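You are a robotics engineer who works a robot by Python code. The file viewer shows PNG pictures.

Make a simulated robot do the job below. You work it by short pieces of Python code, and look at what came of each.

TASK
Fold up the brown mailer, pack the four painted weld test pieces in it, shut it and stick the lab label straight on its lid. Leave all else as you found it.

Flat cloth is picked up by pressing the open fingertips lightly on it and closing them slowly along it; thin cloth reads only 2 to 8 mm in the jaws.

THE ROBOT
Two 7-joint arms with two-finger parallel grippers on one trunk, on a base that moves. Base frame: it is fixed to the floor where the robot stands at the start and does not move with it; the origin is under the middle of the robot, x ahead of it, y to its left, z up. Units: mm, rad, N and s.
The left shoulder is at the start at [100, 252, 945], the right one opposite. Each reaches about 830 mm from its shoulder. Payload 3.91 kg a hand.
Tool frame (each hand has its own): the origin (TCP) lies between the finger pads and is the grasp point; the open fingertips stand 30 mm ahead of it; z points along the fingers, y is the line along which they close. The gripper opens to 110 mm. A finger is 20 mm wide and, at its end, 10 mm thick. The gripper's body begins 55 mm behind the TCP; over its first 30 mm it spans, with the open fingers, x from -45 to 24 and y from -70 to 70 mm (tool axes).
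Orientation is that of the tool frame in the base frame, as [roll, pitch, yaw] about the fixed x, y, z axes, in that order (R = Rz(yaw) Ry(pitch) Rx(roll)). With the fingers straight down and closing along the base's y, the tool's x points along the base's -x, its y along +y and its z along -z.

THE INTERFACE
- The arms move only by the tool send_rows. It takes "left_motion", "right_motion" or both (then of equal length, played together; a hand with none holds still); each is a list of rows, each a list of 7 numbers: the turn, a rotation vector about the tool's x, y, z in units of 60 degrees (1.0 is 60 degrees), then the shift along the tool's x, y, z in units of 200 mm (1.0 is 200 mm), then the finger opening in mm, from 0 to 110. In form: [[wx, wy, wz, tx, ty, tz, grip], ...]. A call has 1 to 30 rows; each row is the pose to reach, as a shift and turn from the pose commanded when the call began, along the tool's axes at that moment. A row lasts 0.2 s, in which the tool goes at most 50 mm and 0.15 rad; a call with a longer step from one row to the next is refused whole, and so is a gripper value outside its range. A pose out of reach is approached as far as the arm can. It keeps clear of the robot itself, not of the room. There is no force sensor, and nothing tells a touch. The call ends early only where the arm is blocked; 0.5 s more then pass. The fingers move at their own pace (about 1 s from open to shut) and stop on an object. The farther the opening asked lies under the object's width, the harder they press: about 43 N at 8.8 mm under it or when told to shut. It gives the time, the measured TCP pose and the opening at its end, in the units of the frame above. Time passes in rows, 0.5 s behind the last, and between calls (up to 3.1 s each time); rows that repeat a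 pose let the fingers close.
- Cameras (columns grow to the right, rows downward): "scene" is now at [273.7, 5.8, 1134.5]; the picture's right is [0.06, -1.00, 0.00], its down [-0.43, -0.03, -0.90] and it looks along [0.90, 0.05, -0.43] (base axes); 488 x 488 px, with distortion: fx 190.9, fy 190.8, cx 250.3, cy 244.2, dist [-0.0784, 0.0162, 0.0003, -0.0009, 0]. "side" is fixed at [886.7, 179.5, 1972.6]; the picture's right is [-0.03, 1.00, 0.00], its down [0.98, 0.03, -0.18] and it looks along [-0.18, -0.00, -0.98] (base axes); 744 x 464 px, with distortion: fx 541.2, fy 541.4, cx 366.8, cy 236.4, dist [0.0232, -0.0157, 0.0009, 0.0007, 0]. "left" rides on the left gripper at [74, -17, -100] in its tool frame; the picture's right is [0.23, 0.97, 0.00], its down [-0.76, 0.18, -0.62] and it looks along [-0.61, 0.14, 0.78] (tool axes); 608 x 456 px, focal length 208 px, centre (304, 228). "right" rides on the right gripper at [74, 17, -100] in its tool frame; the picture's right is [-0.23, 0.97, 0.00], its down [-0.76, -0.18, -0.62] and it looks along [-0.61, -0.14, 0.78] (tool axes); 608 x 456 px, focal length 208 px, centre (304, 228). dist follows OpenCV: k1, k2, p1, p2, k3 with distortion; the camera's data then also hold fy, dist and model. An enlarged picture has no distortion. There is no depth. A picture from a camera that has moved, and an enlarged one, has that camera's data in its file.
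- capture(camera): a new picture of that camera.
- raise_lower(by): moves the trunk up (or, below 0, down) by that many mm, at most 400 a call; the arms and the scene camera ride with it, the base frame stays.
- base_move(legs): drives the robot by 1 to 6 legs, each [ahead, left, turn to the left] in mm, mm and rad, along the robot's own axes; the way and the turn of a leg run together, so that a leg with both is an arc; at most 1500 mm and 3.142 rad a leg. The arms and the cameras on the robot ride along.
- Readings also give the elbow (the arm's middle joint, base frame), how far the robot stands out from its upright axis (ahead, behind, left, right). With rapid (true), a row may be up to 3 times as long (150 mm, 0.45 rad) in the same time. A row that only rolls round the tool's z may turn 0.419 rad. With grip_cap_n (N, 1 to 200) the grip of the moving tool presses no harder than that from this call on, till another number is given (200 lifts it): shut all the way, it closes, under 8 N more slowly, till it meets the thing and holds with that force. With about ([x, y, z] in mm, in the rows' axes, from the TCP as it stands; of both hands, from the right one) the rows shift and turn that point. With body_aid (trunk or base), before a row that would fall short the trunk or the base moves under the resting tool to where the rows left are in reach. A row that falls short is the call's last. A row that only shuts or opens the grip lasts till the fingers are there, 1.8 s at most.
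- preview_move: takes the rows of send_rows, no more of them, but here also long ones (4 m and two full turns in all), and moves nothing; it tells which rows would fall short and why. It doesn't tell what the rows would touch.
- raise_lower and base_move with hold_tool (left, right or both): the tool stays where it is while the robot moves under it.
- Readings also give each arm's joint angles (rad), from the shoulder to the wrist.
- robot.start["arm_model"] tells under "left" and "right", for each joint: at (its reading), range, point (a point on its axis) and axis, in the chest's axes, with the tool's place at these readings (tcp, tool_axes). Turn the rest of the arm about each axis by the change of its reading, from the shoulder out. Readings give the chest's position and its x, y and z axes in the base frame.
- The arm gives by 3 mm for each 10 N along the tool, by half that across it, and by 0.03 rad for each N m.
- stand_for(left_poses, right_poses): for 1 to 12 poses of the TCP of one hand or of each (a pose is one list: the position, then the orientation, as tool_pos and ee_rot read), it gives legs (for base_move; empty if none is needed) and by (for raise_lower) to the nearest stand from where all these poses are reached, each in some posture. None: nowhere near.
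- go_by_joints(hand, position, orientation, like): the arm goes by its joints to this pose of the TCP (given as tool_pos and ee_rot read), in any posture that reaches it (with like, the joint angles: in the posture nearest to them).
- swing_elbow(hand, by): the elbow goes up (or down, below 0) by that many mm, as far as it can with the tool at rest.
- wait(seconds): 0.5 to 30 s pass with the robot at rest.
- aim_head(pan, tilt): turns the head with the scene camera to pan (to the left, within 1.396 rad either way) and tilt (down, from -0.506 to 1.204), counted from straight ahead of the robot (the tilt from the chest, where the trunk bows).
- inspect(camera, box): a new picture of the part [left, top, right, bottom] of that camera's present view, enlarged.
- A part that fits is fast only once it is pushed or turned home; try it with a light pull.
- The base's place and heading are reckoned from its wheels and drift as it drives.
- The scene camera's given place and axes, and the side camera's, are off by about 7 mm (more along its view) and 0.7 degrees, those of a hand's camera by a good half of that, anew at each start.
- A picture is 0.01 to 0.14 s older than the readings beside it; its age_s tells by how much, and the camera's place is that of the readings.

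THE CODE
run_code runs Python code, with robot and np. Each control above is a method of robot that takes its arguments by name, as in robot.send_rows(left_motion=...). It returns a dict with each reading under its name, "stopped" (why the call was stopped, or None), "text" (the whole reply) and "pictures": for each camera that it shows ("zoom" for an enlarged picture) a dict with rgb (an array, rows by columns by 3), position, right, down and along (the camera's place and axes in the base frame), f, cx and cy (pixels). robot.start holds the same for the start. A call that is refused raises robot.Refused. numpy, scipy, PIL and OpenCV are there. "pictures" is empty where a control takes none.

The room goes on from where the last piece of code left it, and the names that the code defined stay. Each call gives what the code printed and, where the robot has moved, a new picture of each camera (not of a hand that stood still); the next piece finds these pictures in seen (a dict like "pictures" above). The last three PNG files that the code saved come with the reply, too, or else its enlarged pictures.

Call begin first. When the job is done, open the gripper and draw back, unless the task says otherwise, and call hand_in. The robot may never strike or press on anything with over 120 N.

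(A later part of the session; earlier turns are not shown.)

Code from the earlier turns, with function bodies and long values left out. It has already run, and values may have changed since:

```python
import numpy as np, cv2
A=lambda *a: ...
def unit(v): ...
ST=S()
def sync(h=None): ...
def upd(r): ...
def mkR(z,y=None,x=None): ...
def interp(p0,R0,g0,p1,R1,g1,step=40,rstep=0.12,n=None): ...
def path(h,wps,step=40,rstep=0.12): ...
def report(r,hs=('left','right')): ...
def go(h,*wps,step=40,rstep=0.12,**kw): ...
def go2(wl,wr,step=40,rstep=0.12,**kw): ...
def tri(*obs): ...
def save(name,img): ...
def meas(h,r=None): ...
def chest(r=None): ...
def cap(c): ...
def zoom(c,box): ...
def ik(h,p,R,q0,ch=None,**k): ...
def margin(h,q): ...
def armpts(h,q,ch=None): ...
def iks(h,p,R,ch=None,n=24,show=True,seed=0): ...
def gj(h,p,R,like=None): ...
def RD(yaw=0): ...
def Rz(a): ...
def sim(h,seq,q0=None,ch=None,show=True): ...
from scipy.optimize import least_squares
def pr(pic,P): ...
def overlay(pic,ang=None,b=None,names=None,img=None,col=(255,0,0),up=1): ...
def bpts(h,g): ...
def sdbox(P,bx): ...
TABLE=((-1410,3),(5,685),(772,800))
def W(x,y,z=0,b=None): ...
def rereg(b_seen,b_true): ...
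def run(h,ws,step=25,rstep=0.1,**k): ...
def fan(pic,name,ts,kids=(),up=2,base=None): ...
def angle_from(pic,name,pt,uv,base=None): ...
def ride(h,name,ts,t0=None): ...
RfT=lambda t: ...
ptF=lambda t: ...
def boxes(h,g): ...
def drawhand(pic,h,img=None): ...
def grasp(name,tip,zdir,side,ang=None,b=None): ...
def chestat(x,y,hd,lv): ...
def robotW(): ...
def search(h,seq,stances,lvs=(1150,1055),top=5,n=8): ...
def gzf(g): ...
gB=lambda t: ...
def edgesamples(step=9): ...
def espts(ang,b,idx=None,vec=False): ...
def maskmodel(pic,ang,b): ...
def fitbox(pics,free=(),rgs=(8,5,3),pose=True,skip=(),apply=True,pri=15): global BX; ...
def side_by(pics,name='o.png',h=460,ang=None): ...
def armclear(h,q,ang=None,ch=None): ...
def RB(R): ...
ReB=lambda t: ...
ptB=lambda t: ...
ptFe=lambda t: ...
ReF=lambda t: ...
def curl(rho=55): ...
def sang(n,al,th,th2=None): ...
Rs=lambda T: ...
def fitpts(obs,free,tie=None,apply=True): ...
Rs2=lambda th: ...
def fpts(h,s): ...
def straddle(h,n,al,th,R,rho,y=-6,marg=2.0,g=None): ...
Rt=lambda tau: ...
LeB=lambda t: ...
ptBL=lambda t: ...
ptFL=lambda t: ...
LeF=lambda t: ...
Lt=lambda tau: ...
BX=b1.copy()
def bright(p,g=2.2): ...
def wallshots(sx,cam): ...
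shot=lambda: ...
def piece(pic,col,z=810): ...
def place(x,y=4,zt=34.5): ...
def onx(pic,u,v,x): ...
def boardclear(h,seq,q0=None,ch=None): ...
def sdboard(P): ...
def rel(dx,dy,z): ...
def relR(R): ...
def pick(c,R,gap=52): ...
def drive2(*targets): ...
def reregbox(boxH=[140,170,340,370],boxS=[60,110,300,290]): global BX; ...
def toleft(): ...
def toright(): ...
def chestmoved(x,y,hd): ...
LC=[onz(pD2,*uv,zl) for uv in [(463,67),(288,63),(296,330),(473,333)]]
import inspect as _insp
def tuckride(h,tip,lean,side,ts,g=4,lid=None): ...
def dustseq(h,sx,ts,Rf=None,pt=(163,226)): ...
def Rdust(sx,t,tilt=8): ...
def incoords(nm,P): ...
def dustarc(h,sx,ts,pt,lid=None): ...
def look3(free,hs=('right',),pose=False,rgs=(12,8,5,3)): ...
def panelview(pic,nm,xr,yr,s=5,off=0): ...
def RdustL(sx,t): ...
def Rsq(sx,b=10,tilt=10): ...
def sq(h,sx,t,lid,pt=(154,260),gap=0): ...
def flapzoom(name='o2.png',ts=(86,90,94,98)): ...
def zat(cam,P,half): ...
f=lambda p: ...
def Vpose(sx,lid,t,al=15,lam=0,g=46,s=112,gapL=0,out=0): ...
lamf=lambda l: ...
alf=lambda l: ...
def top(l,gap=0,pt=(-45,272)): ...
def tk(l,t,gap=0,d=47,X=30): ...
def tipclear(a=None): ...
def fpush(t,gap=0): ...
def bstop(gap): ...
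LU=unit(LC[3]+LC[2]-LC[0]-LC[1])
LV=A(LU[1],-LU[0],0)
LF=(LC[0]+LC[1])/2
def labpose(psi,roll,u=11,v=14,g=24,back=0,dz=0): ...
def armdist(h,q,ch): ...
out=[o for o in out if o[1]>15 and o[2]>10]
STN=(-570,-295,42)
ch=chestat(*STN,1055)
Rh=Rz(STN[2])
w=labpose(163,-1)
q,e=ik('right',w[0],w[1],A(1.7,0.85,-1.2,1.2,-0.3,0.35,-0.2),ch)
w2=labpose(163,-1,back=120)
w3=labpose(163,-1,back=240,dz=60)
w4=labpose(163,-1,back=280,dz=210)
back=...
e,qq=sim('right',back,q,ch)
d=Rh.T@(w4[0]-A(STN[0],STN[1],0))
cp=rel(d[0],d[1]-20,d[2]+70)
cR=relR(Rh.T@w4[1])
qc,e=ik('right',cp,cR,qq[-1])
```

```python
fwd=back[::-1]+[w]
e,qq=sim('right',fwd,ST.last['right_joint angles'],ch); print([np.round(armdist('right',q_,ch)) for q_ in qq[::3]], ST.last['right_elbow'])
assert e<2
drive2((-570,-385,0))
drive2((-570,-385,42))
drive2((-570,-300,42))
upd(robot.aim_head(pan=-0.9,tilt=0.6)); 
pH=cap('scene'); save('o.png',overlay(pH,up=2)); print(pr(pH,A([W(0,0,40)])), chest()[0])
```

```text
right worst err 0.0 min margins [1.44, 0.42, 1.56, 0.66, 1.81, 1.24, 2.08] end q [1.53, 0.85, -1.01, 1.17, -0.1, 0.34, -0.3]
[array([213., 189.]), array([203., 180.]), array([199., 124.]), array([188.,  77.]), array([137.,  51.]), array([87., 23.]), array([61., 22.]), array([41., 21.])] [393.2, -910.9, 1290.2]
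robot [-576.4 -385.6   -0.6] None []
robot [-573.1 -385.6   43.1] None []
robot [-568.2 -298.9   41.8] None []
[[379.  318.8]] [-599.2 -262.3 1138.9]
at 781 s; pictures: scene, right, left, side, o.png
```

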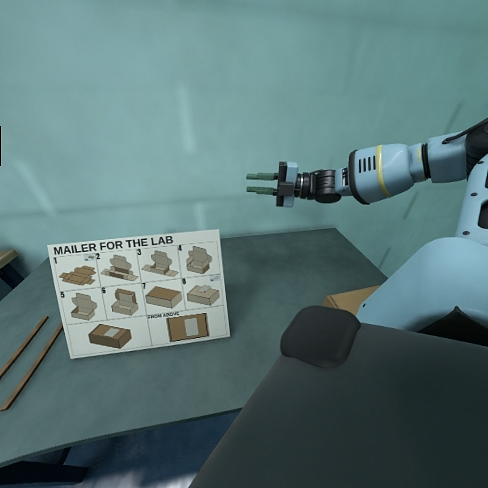

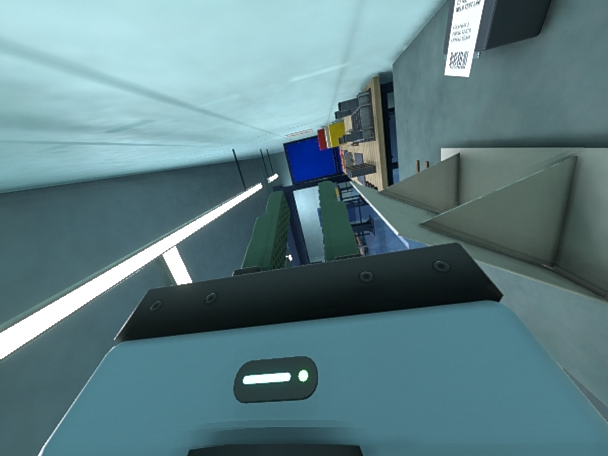

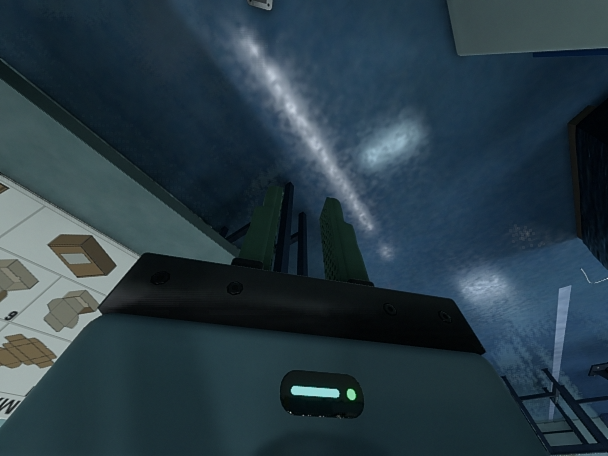

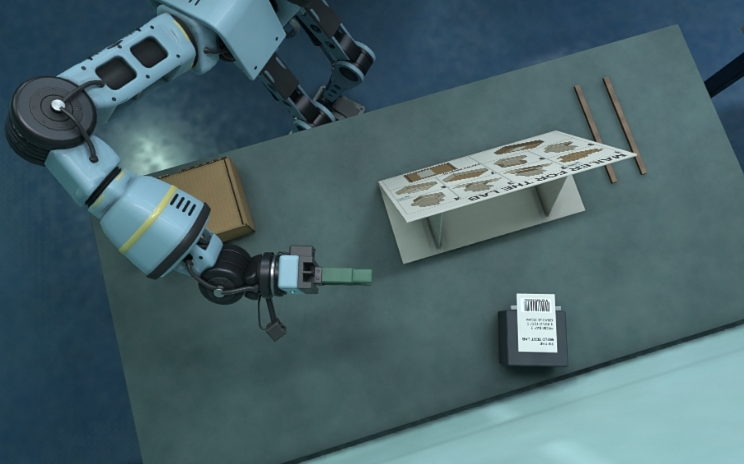

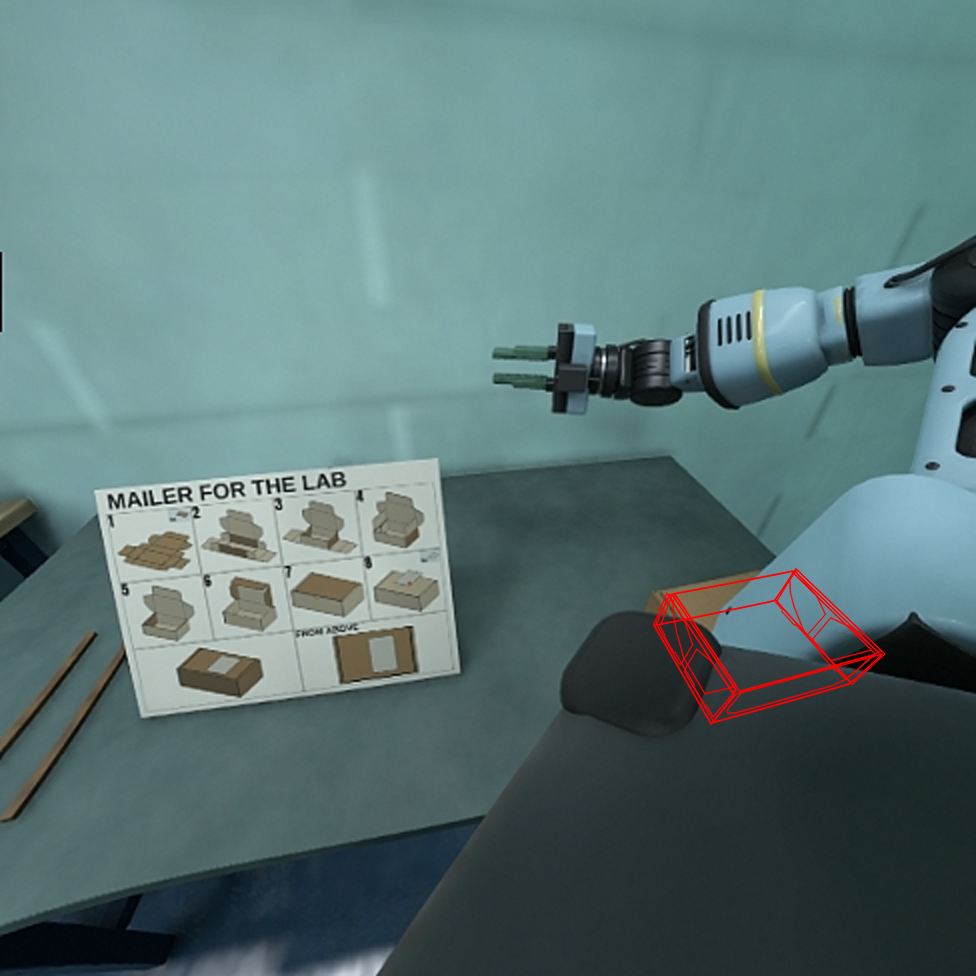

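```python
upd(robot.raise_lower(by=-60)); sync(); upd(robot.aim_head(pan=-0.6,tilt=0.5)); print(chest()[0],ST.cmd['right'][0],ST.last['right_joint angles'])
pH=cap('scene'); pR=cap('right')
BC=A([[-1047,164,802],[-625,164,802],[-625,318,1078],[-1047,318,1078]])
uv=pr(pH,BC); print(uv); 
bx=[int(uv[:,0].min()-20),int(uv[:,1].min()-20),int(uv[:,0].max()+20),int(uv[:,1].max()+20)]
zH=zoom('scene',bx); uv=pr(pR,A(LC)); print(uv)
zR=zoom('right',[int(uv[:,0].min()-50),max(0,int(uv[:,1].min()-30)),int(uv[:,0].max()+50),int(uv[:,1].max()+40)])
def marks(pic,P,up=2):
    im=cv2.resize(pic['rgb'],None,fx=up,fy=up,interpolation=cv2.INTER_CUBIC)
    for u in (pr(pic,A(P))+0.5)*up-0.5:
        if np.isfinite(u).all(): cv2.drawMarker(im,(int(round(u[0])),int(round(u[1]))),(255,0,0),cv2.MARKER_CROSS,12,1)
    return im
save('o.png',marks(zH,BC)); save('o2.png',marks(zR,LC))
```

```text
[-607.1 -254.7 1082.6] [-531.   397.1 1096.4] [1.161, 1.969, -0.836, 1.89, 0.686, 0.585, -0.506]
[[127.9 335. ]
 [284.8 359.1]
 [295.8 228.9]
 [133.8 219. ]]
[[416.   80.5]
 [436.   84.4]
 [451.1 -21.3]
 [424.2  -6.5]]
at 784 s; pictures: scene, right, left, side, o.png, o2.png
```

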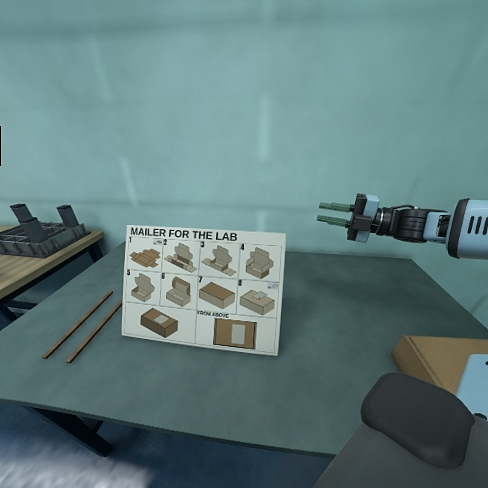

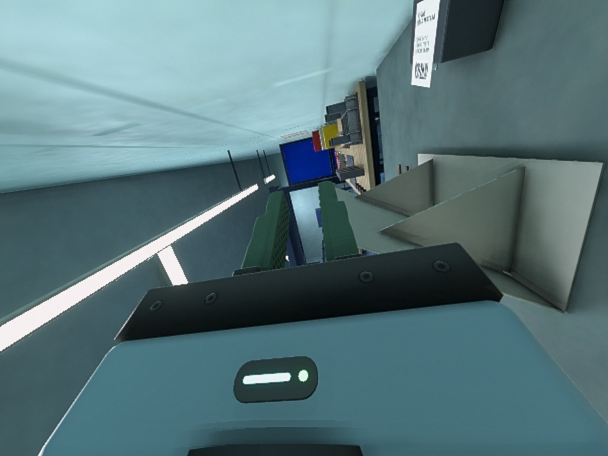

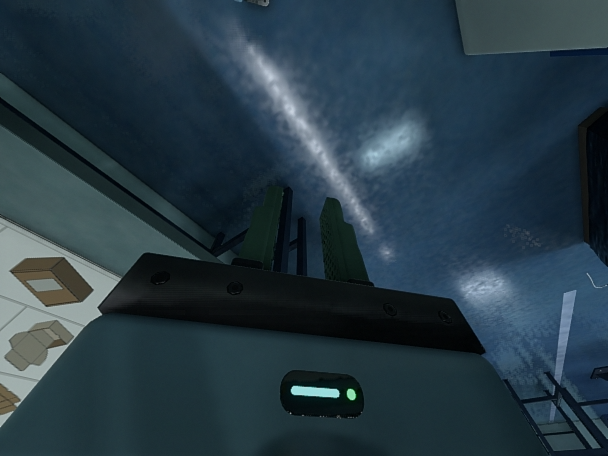

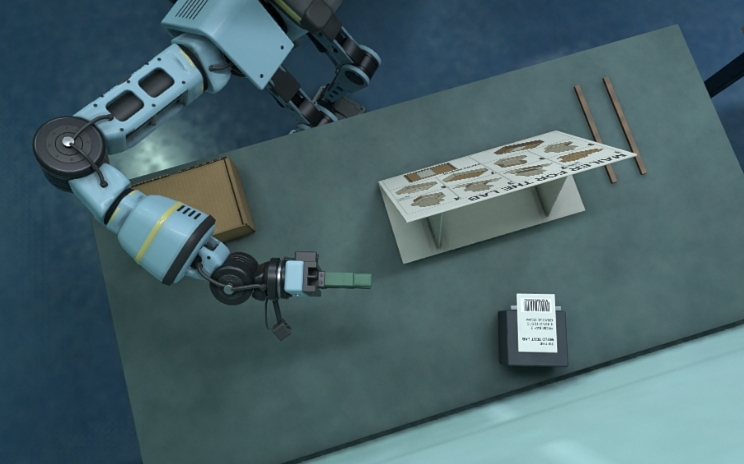

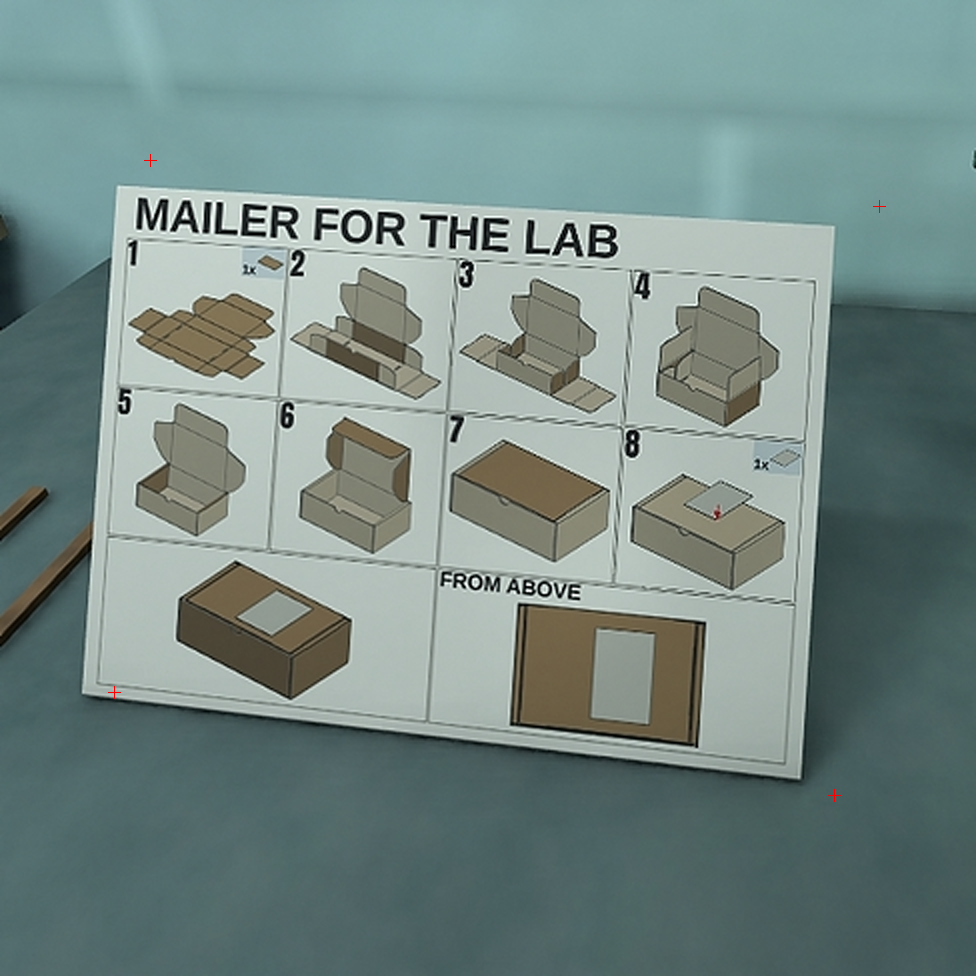

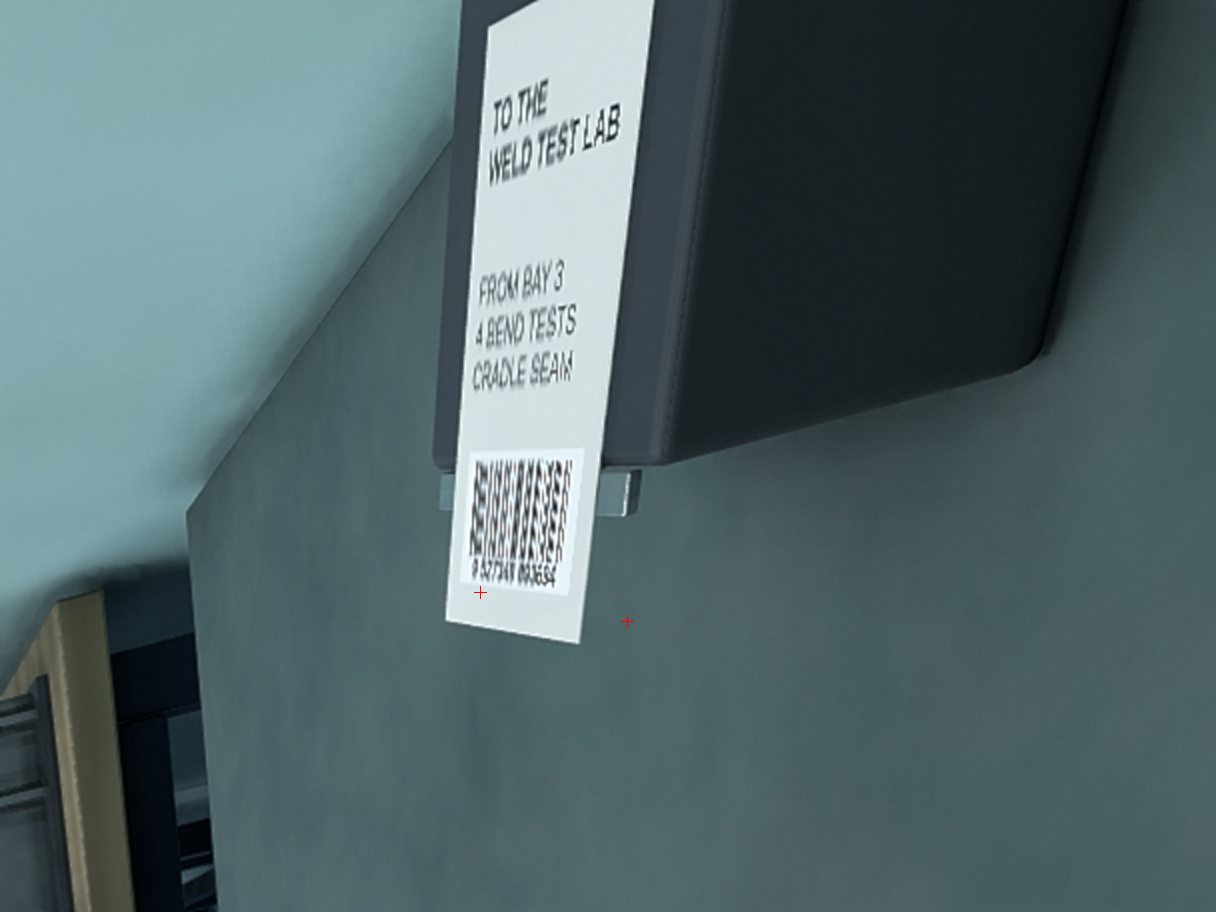

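```python
def fitreg(obs,x0=(0,0,0),c=A(-800,400,0),dz=False):
    def tr(x,P): return (A(P)-c)@Rz(x[2]).T+c+A(x[0],x[1],x[3] if dz else 0)
    def rs(x): return np.concatenate([((pr(p,tr(x,P))-A(uv))*(np.linalg.norm(A(P)-p['position'],axis=1)/p['f'])[:,None]).ravel()*w for p,P,uv,w in obs])
    s=least_squares(rs,list(x0)+([0] if dz else [])); print('reg',s.x.round(2),'res',s.fun.round(1)); return s.x,c
u2=lambda L:(A(L)+0.5)/2-0.5
x,c=fitreg([(zH,BC[:2],u2([(83,694),(801,778)]),0.6),(zR,[LC[0],LC[1],LC[3]],u2([(446,620),(580,644),(488,28)]),1)])
rereg(A(c[0]+x[0],c[1]+x[1],x[2]),A(c[0],c[1],0)); print(robotW())
zH=zoom('scene',bx); pS=cap('side')
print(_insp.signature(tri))
print('top right',tri([(zH,u2((834,226))),(pS,A(408,221))]),'top left',tri([(zH,u2((118,186))),(pS,A(637,154))]))
```

```text
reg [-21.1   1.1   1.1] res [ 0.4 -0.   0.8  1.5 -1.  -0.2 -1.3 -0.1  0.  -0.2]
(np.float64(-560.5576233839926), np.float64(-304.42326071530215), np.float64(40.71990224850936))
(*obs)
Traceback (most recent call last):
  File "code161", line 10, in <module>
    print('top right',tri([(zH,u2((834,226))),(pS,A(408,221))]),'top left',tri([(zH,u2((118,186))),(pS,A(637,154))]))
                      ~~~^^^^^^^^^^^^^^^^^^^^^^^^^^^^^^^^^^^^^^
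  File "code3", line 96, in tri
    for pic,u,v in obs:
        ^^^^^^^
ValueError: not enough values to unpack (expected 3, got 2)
at 784 s; pictures: 806_zoom.png
```

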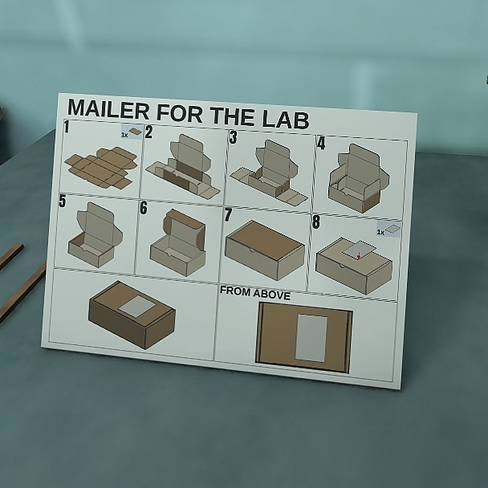

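```python
print('top right',tri((zH,*u2((834,226))),(pS,408,221)),'top left',tri((zH,*u2((118,186))),(pS,637,154)))
w=labpose(163,-1); wa=labpose(163,-1,back=230,dz=90); wb=labpose(163,-1,back=150,dz=35)
sq_=path('right',[wa,wb,labpose(163,-1,back=80),w],20)
e,qq=sim('right',sq_); print([np.round(armdist('right',q_,None)) for q_ in qq[::2]]); boardclear('right',sq_)
run('right',[wa,wb],step=25)
q=ST.last['right_joint angles']; print(armdist('right',q,None), armpts('right',q)[[3,5]].round())
pR=cap('right'); uv=pr(pR,A(LC)); print(uv)
zR=zoom('right',[int(uv[:,0].min()-70),max(0,int(uv[:,1].min()-20)),int(uv[:,0].max()+70),int(uv[:,1].max()+30)])
save('o2.png',marks(zR,LC))
```

```text
top right (array([-628.6,  316. , 1063.6]), [1.0, 1.0]) top left (array([-1046.9,   313.3,  1063.5]), [0.0, 0.0])
right worst err 0.0 min margins [1.4, 0.65, 1.45, 0.64, 2.19, 1.45, 2.38] end q [1.56, 0.73, -1.11, 0.95, 0.04, 0.44, -0.44]
[array([234., 221.]), array([216., 198.]), array([201., 165.]), array([189., 132.]), array([175., 105.]), array([160.,  83.]), array([127.,  61.]), array([94., 43.]), array([65., 26.]), array([56., 26.]), array([41., 26.])]
right worst err 0.0 min margins [1.4, 0.65, 1.45, 0.64, 2.19, 1.45, 2.38] end q [1.56, 0.73, -1.11, 0.95, 0.04, 0.44, -0.44]
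  board clearance (34, 'wrist') elbow x min -418.0
t=786.5 stopped=None
  right: p=[-668.4  451.4  910.4] err=[-0.  -0.5 -0.6] rerr=[-0.1  0.4  0. ] gap=24.1 q=[1.25, 1.203, -0.909, 1.504, 0.241, 0.38, -0.541]
(126.70029808295553, 59.77720349145454) [[-260.  196.  975.]
 [-486.  396.  910.]]
[[329.1 130.4]
 [334.4 147.2]
 [316.8  17.4]
 [314.4  28.1]]
at 786 s; pictures: scene, right, side, o2.png
```

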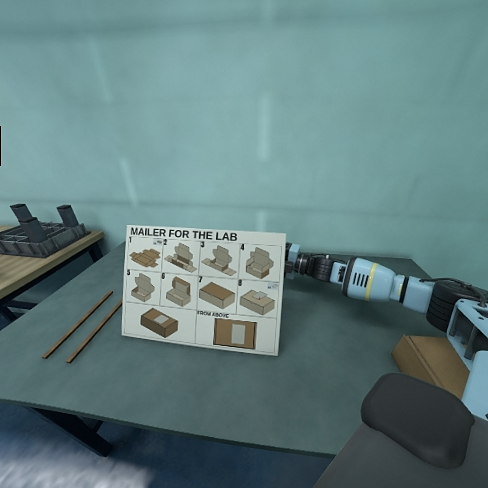

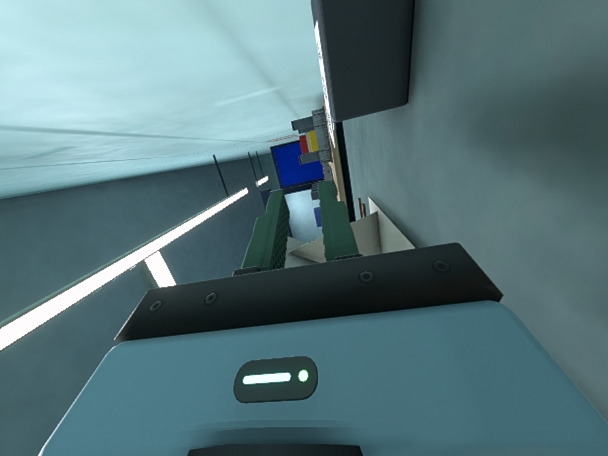

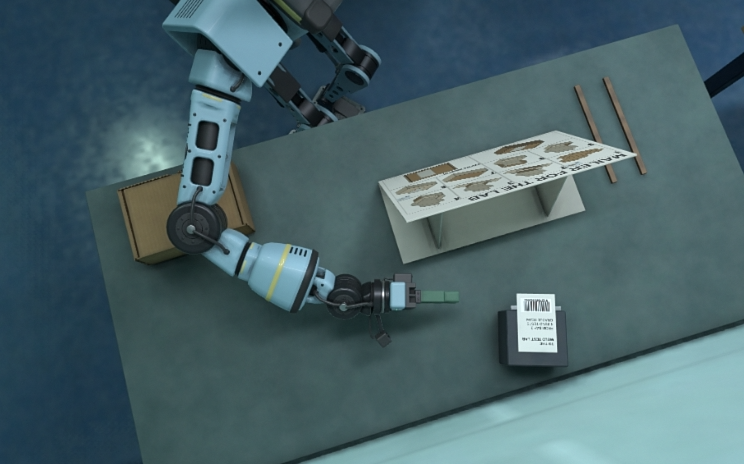

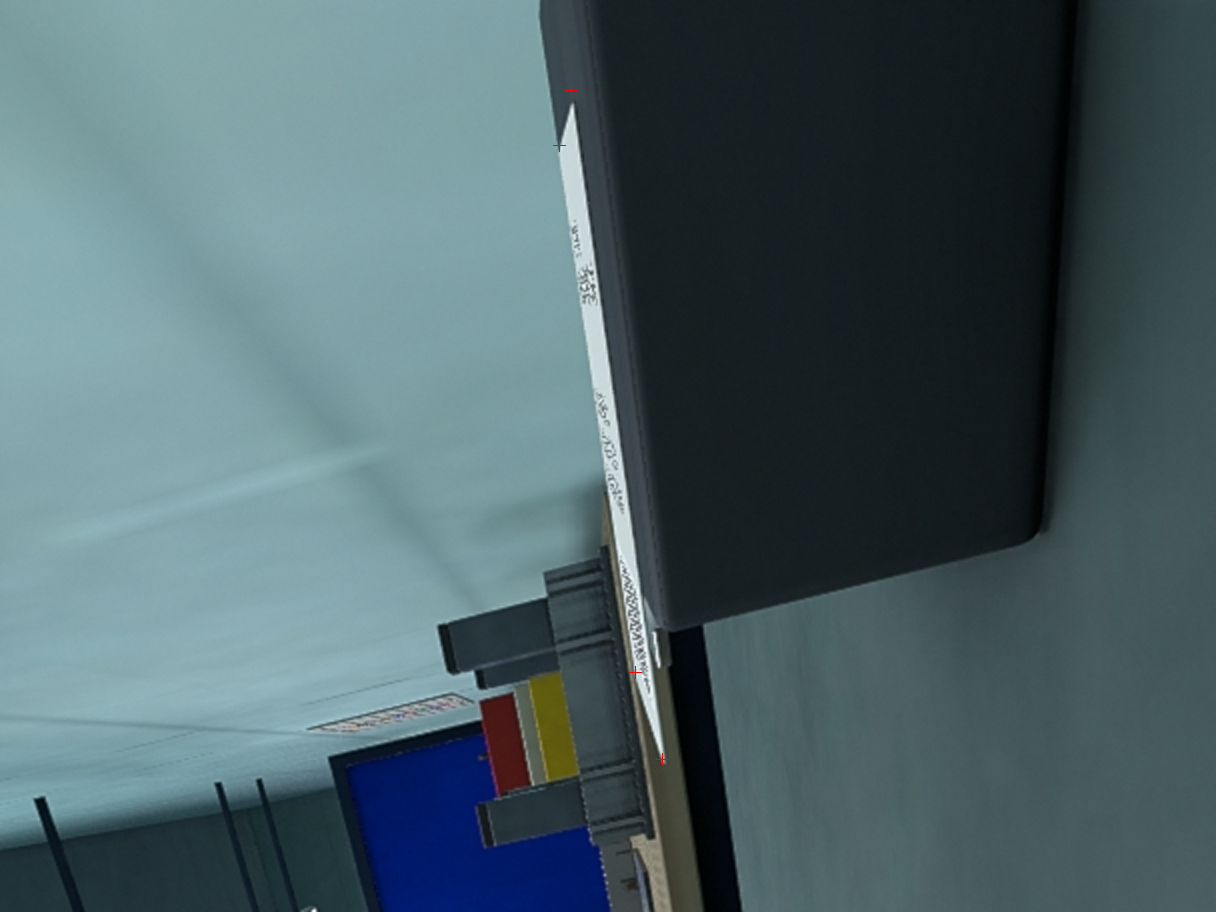

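```python
def armbox(h,q):
    P=armpts(h,q); L=np.vstack([np.linspace(P[3],P[5],12),np.linspace(P[1],P[3],8)]); rad=np.r_[[62]*10,50,50,[65]*8]
    Q=(L-A(BX[0],BX[1],800))@Rz(BX[2]); return round(float((sdbox(Q,((-121,121),(-79,79),(0,83)))-rad).min()))
print(armbox('right',ST.last['right_joint angles']))
r=upd(robot.swing_elbow(hand='right',by=70)); report(r,('right',)); q=ST.last['right_joint angles']
print(armbox('right',q),armdist('right',q,None),armpts('right',q)[3].round())
w=labpose(163,-1)
sq_=path('right',[labpose(163,-1,back=110,dz=25),labpose(163,-1,back=60,dz=0),w],15)
e,qq=sim('right',sq_); print([(armbox('right',q_),*np.round(armdist('right',q_,None))) for q_ in qq[::2]])
```

```text
24
t=788.5 stopped=None
  right: p=[-668.8  451.1  909.9] err=[-0.4 -0.8 -1.1] rerr=[-0.1  0.4  0. ] gap=24.1 q=[1.953, 1.248, -1.852, 1.504, 0.946, 0.529, -1.037]
75 (125.41436695922638, 58.65904472346108) [-272.  217. 1041.]
right worst err 0.0 min margins [1.04, 1.17, 0.76, 0.92, 1.94, 1.5, 1.98] end q [1.79, 0.77, -1.61, 0.96, 0.71, 0.5, -0.82]
[(75, np.float64(116.0), np.float64(58.0)), (72, np.float64(96.0), np.float64(51.0)), (65, np.float64(75.0), np.float64(39.0)), (57, np.float64(58.0), np.float64(26.0)), (59, np.float64(54.0), np.float64(26.0)), (67, np.float64(48.0), np.float64(26.0))]
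at 788 s; pictures: scene, side
```

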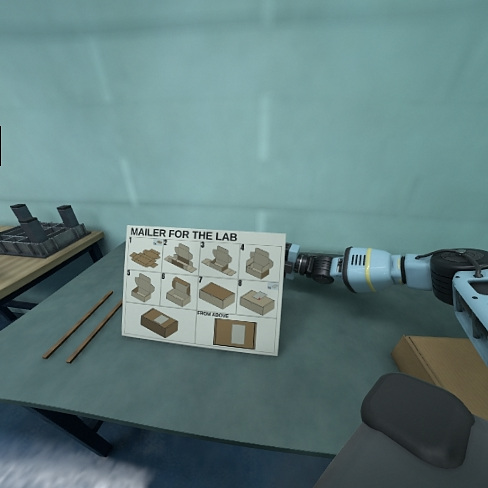

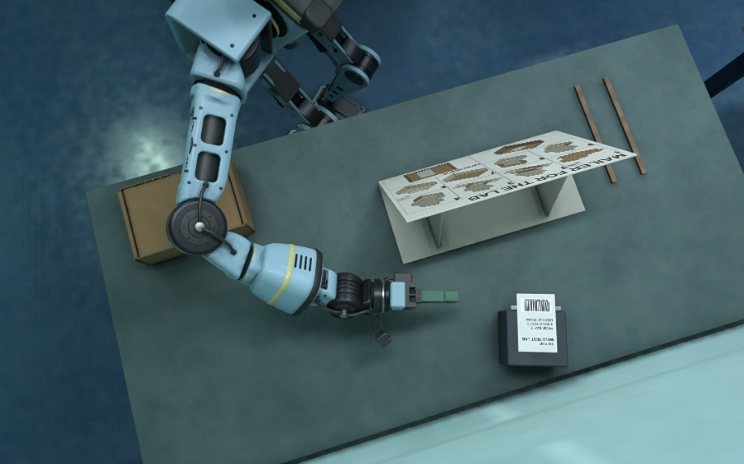

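```python
GU,GV=9.5,17
lp=lambda back=0,dz=0,g=24: labpose(162.6,-1,u=GU,v=GV,g=g,back=back,dz=dz)
run('right',[lp(105,25),lp(70,3),lp(46,0)],step=12)
q=ST.last['right_joint angles']; print(armbox('right',q),armdist('right',q,None))
pR=cap('right'); uv=pr(pR,A(LC)); print(uv)
zR=zoom('right',[220,60,400,250]); zS=zoom('side',[450,265,590,375])
p,R=meas('right'); tips=[p+R@A(x,y,30) for x in (-7,7) for y in (-12,12)]
save('o2.png',marks(zR,list(LC)+tips)); save('o.png',marks(zS,list(LC)+tips))
```

```text
t=791.1 stopped=None
  right: p=[-769.   478.7  877.6] err=[-3.5 -0.7  1.6] rerr=[-0.   0.4  0.4] gap=24.1 q=[1.895, 0.925, -1.831, 1.183, 1.023, 0.546, -1.051]
76 (53.05600880718282, 26.447075391161093)
[[306.7 159.2]
 [307.  193. ]
 [258.3  -1.3]
 [275.5  21.2]]
at 791 s; pictures: scene, right, side, o2.png, o.png
```

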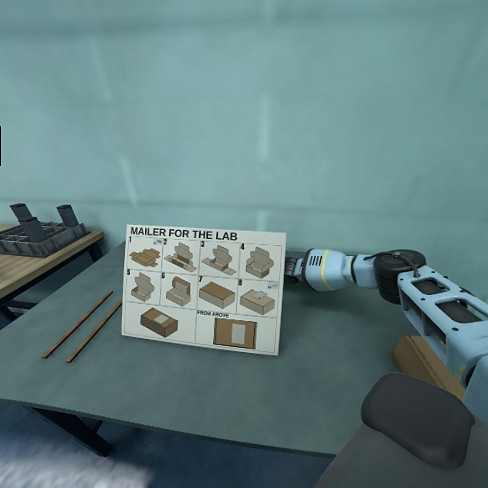

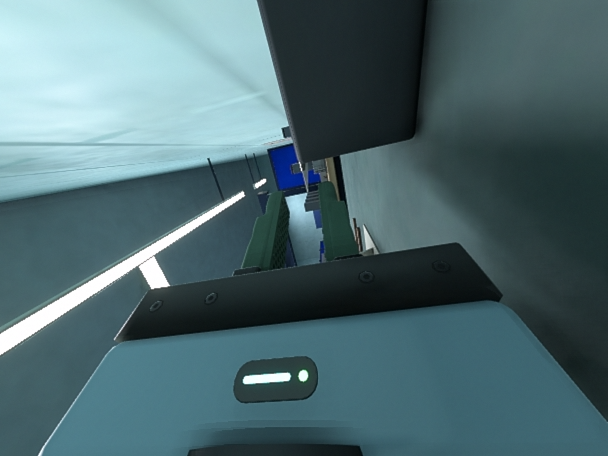

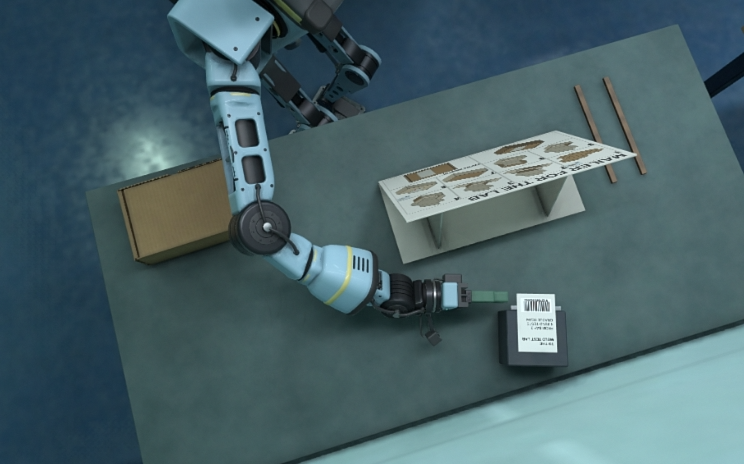

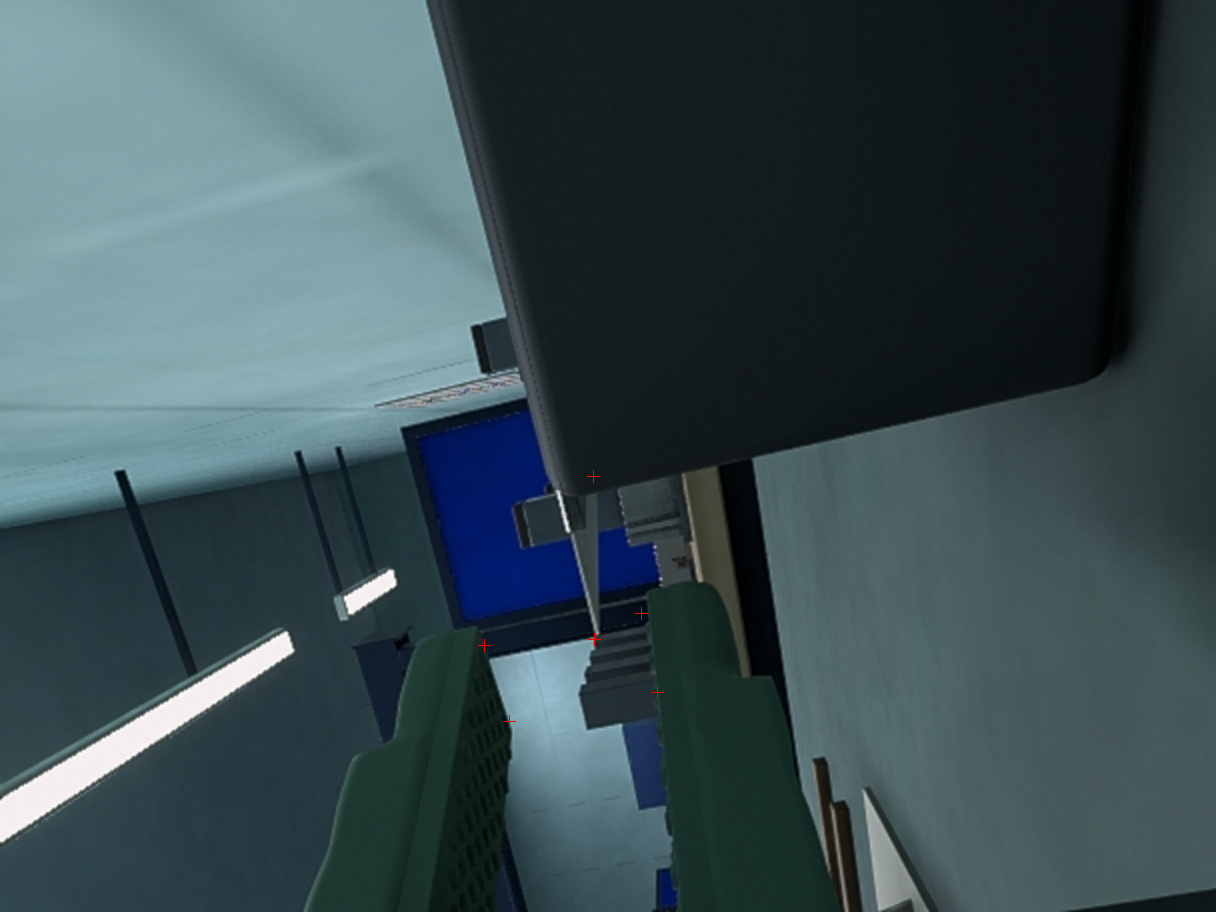

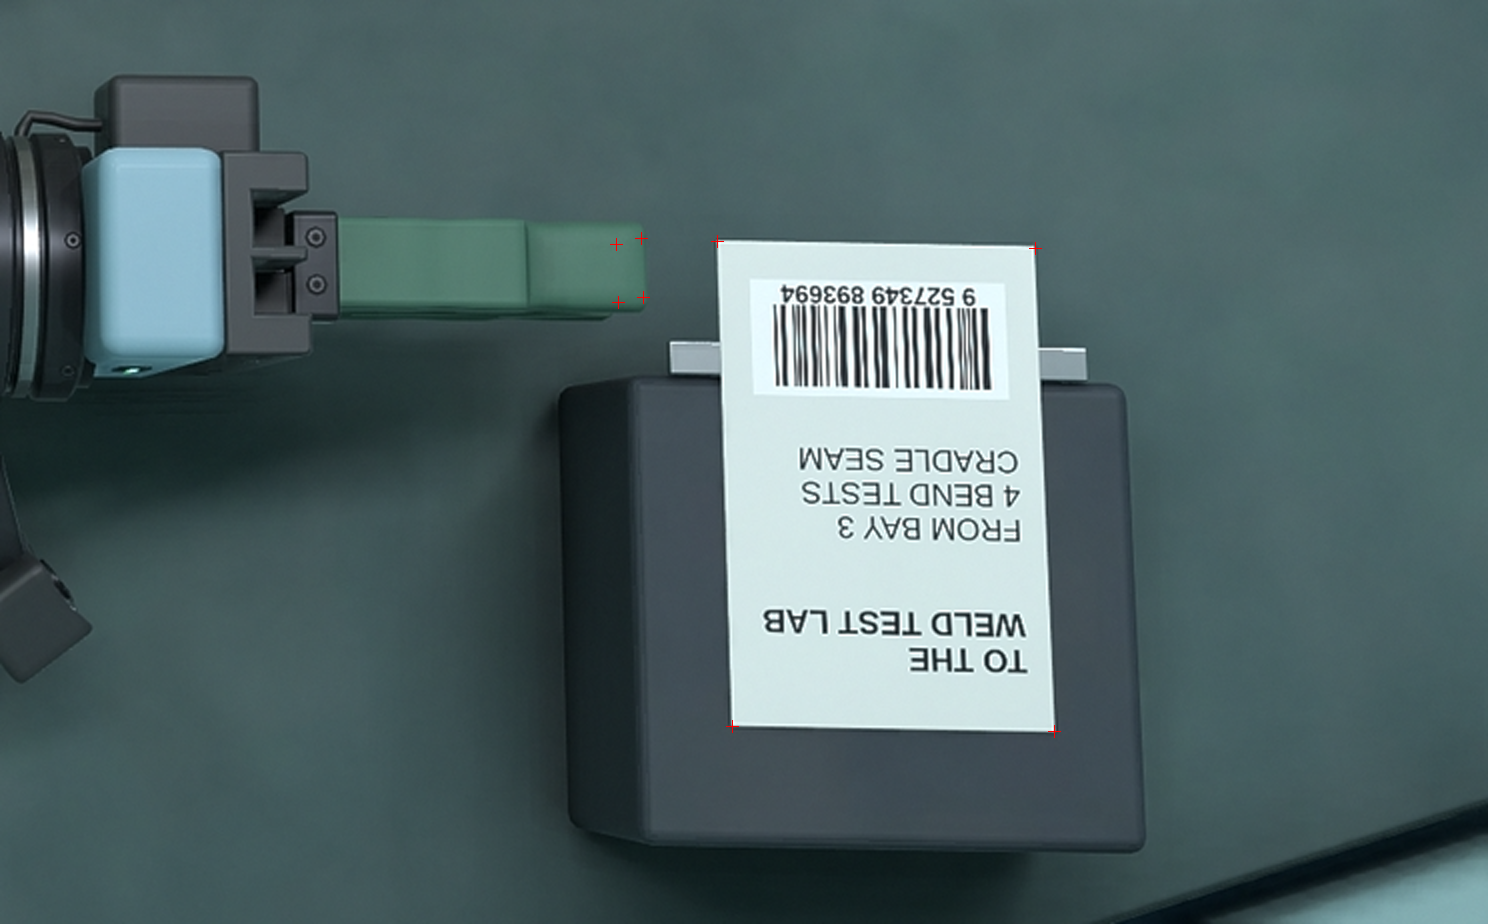

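```python
def settle(h,target,n=2,tol=0.7):
    for i in range(n):
        e=meas(h)[0]-target
        if np.linalg.norm(e)<tol: break
        p,R=ST.cmd[h]; go(h,(p-np.clip(e,-4,4)*0.9,R,ST.grip[h],2),quiet=True)
    print('settled',(meas(h)[0]-target).round(1))
GU=10.5
run('right',[lp(20),lp(2)],step=8)
settle('right',lp(0)[0]-A(0,0,0.3))
zR=zoom('right',[240,110,380,260]); zS=zoom('side',[450,265,590,375])
p,R=meas('right'); tips=[p+R@A(x,y,30) for x in (-7,7) for y in (-12,12)]
save('o2.png',marks(zR,list(LC)+tips)); save('o.png',marks(zS,list(LC)+tips))
```

```text
t=792.9 stopped=None
  right: p=[-808.2  493.   877.3] err=[-1.  -0.6  1.3] rerr=[-0.   0.4  0.4] gap=24.1 q=[1.922, 0.777, -1.883, 0.995, 1.021, 0.574, -0.97]
settled [-0.8 -1.8  1.8]
at 794 s; pictures: scene, right, side, o2.png, o.png
```

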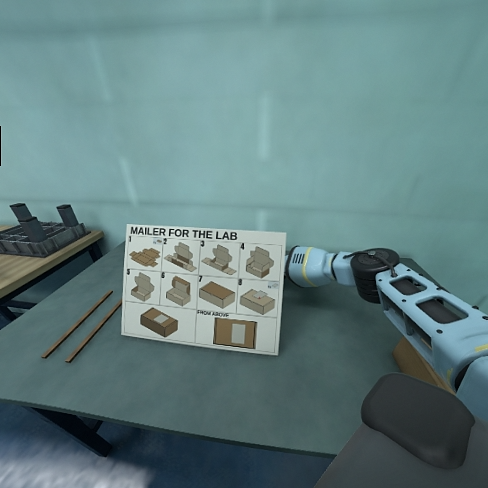

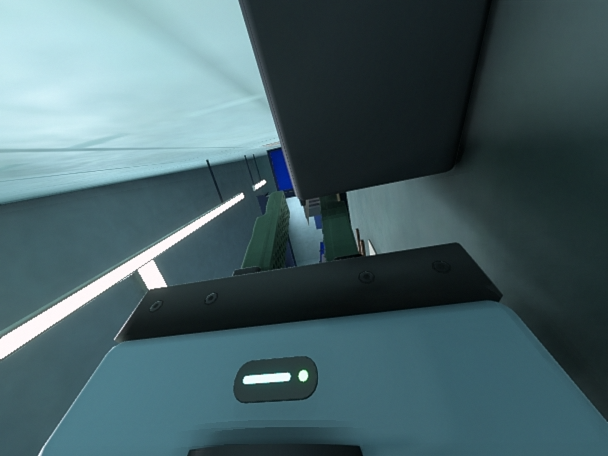

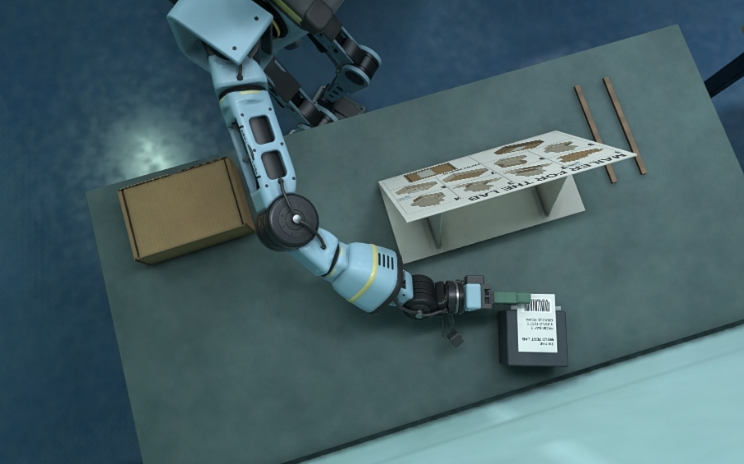

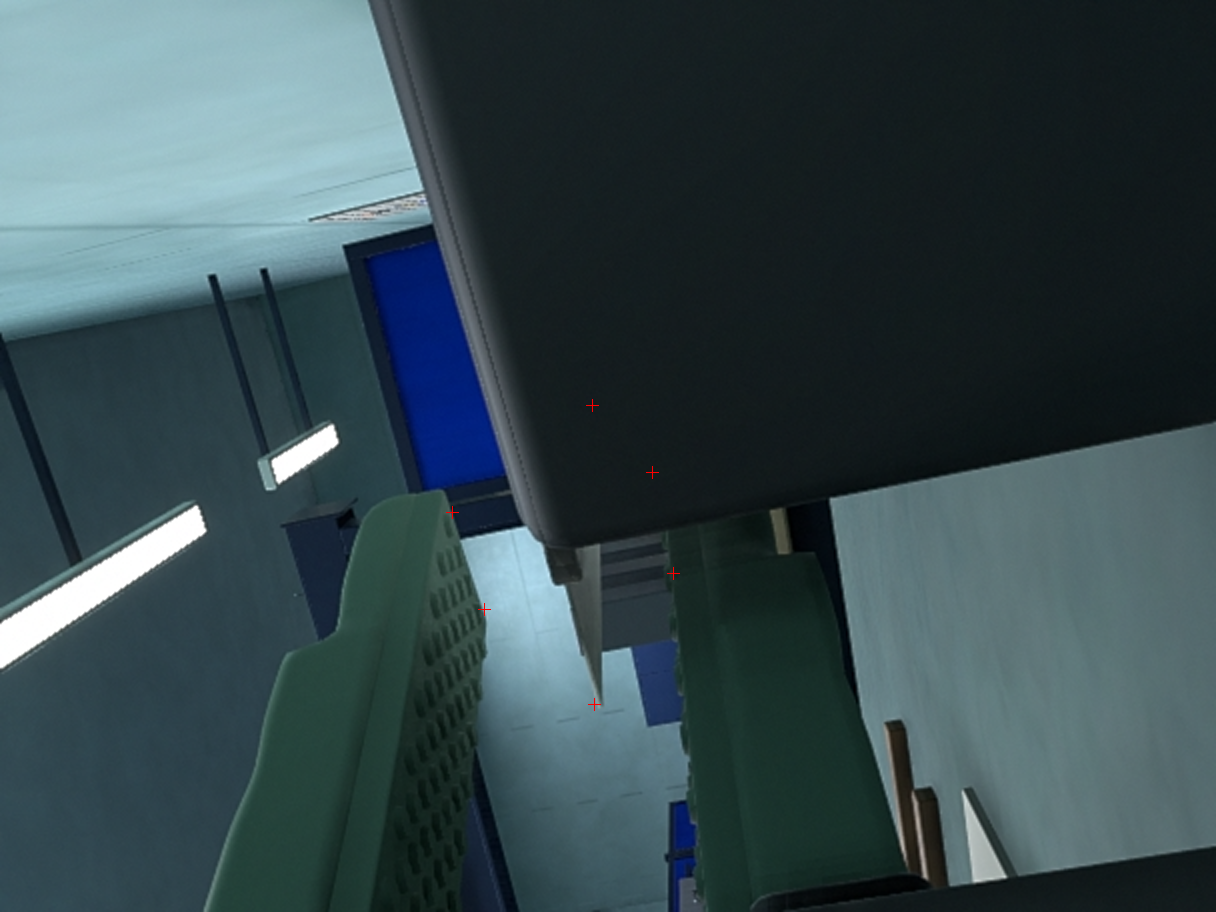

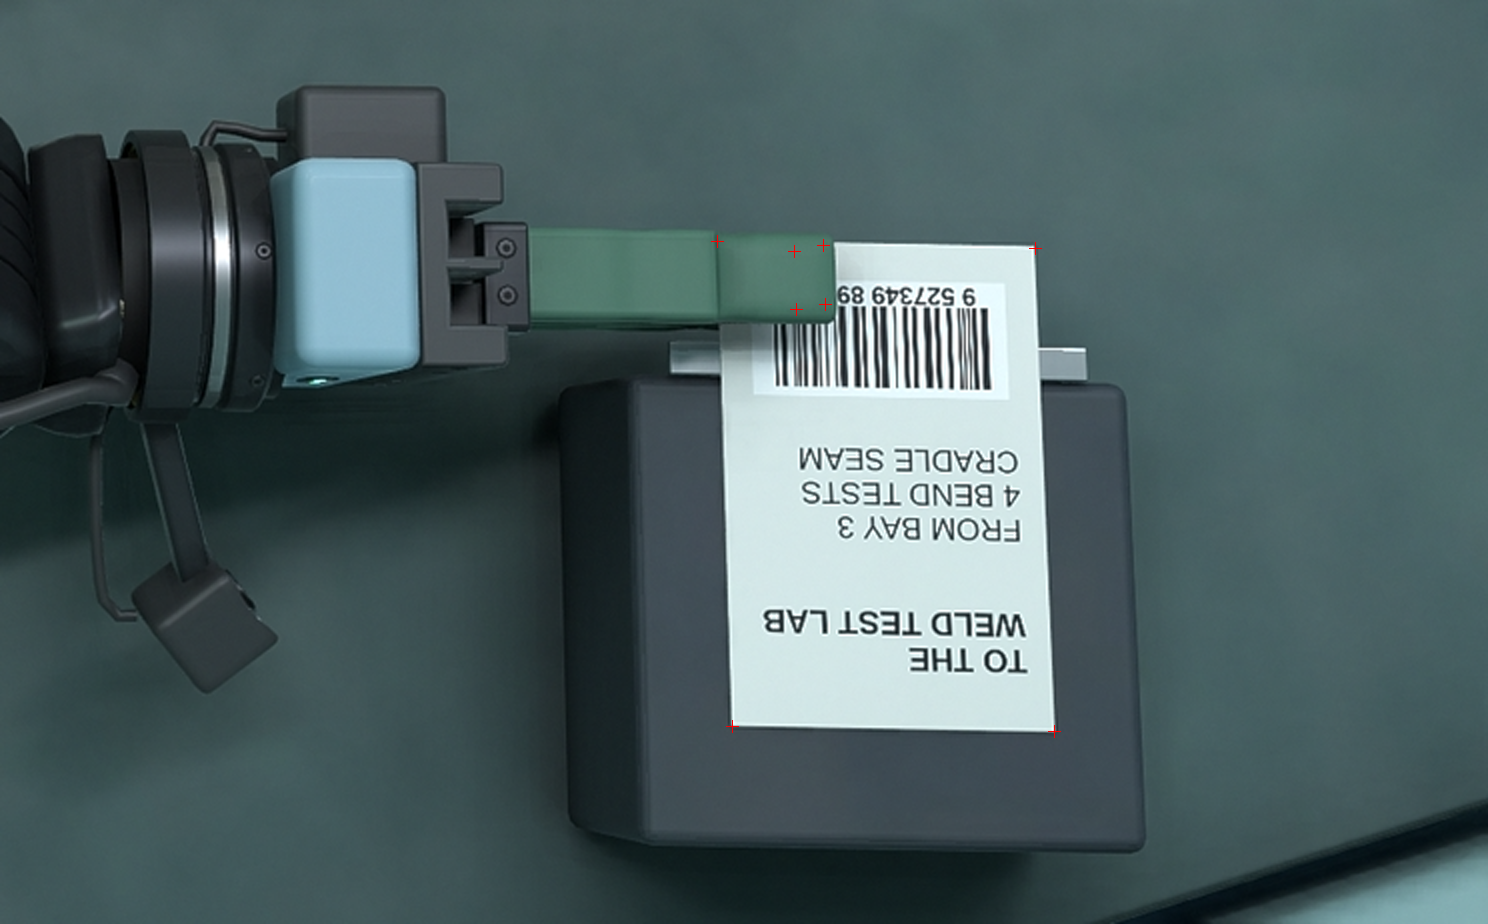

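```python
p,R=ST.cmd['right']
go('right',(p+A(0,0.5,-2),R,24,2))
p,R=ST.cmd['right']
go('right',(p,R,8,1),(p,R,8,2))
print(meas('right')[0]-lp(0)[0])
go('right',(p,R,0,1),(p,R,0,3),grip_cap_n=30)
GP=meas('right')
LinH=[GP[1].T@(c_-GP[0]) for c_ in LC]; print(np.round(LinH,1))
go('right',(p+A(0,0,3),R,0,1),(p+A(0,0,7),R,0,2))
zR=zoom('right',[220,60,400,260]); zS=zoom('side',[450,265,590,375])
save('o2.png',marks(zR,list(LC))); save('o.png',marks(zS,list(LC)))
```

```text
t=794.9 stopped=None
  right: p=[-809.9  494.3  874.9] err=[-1.4 -1.2  1.2] rerr=[-0.   0.4  0.4] gap=24.1 q=[1.918, 0.768, -1.881, 0.981, 1.018, 0.578, -0.965]
t=796.3 stopped=None
  right: p=[-809.5  493.6  874.6] err=[-1.  -1.9  0.9] rerr=[ 0.   0.2 -0.2] gap=8.1 q=[1.913, 0.773, -1.869, 0.993, 1.026, 0.564, -0.984]
[-0.3 -0.5 -1.4]
t=802.1 stopped=None
  right: p=[-810.3  493.7  875.8] err=[-1.9 -1.8  2.1] rerr=[ 0.1  0.3 -0.1] gap=0.5 q=[1.913, 0.773, -1.869, 0.993, 1.028, 0.564, -0.984]
[[ -9.9   0.2  84.1]
 [ -9.9  -0.1   7.9]
 [104.   -0.1   8.5]
 [103.5   0.2  84.2]]
t=803.0 stopped=None
  right: p=[-809.7  494.   881.5] err=[-1.2 -1.5  0.8] rerr=[ 0.   0.2 -0.2] gap=0.5 q=[1.925, 0.784, -1.868, 1.011, 1.023, 0.55, -0.981]
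at 803 s; pictures: scene, right, side, o2.png, o.png
```

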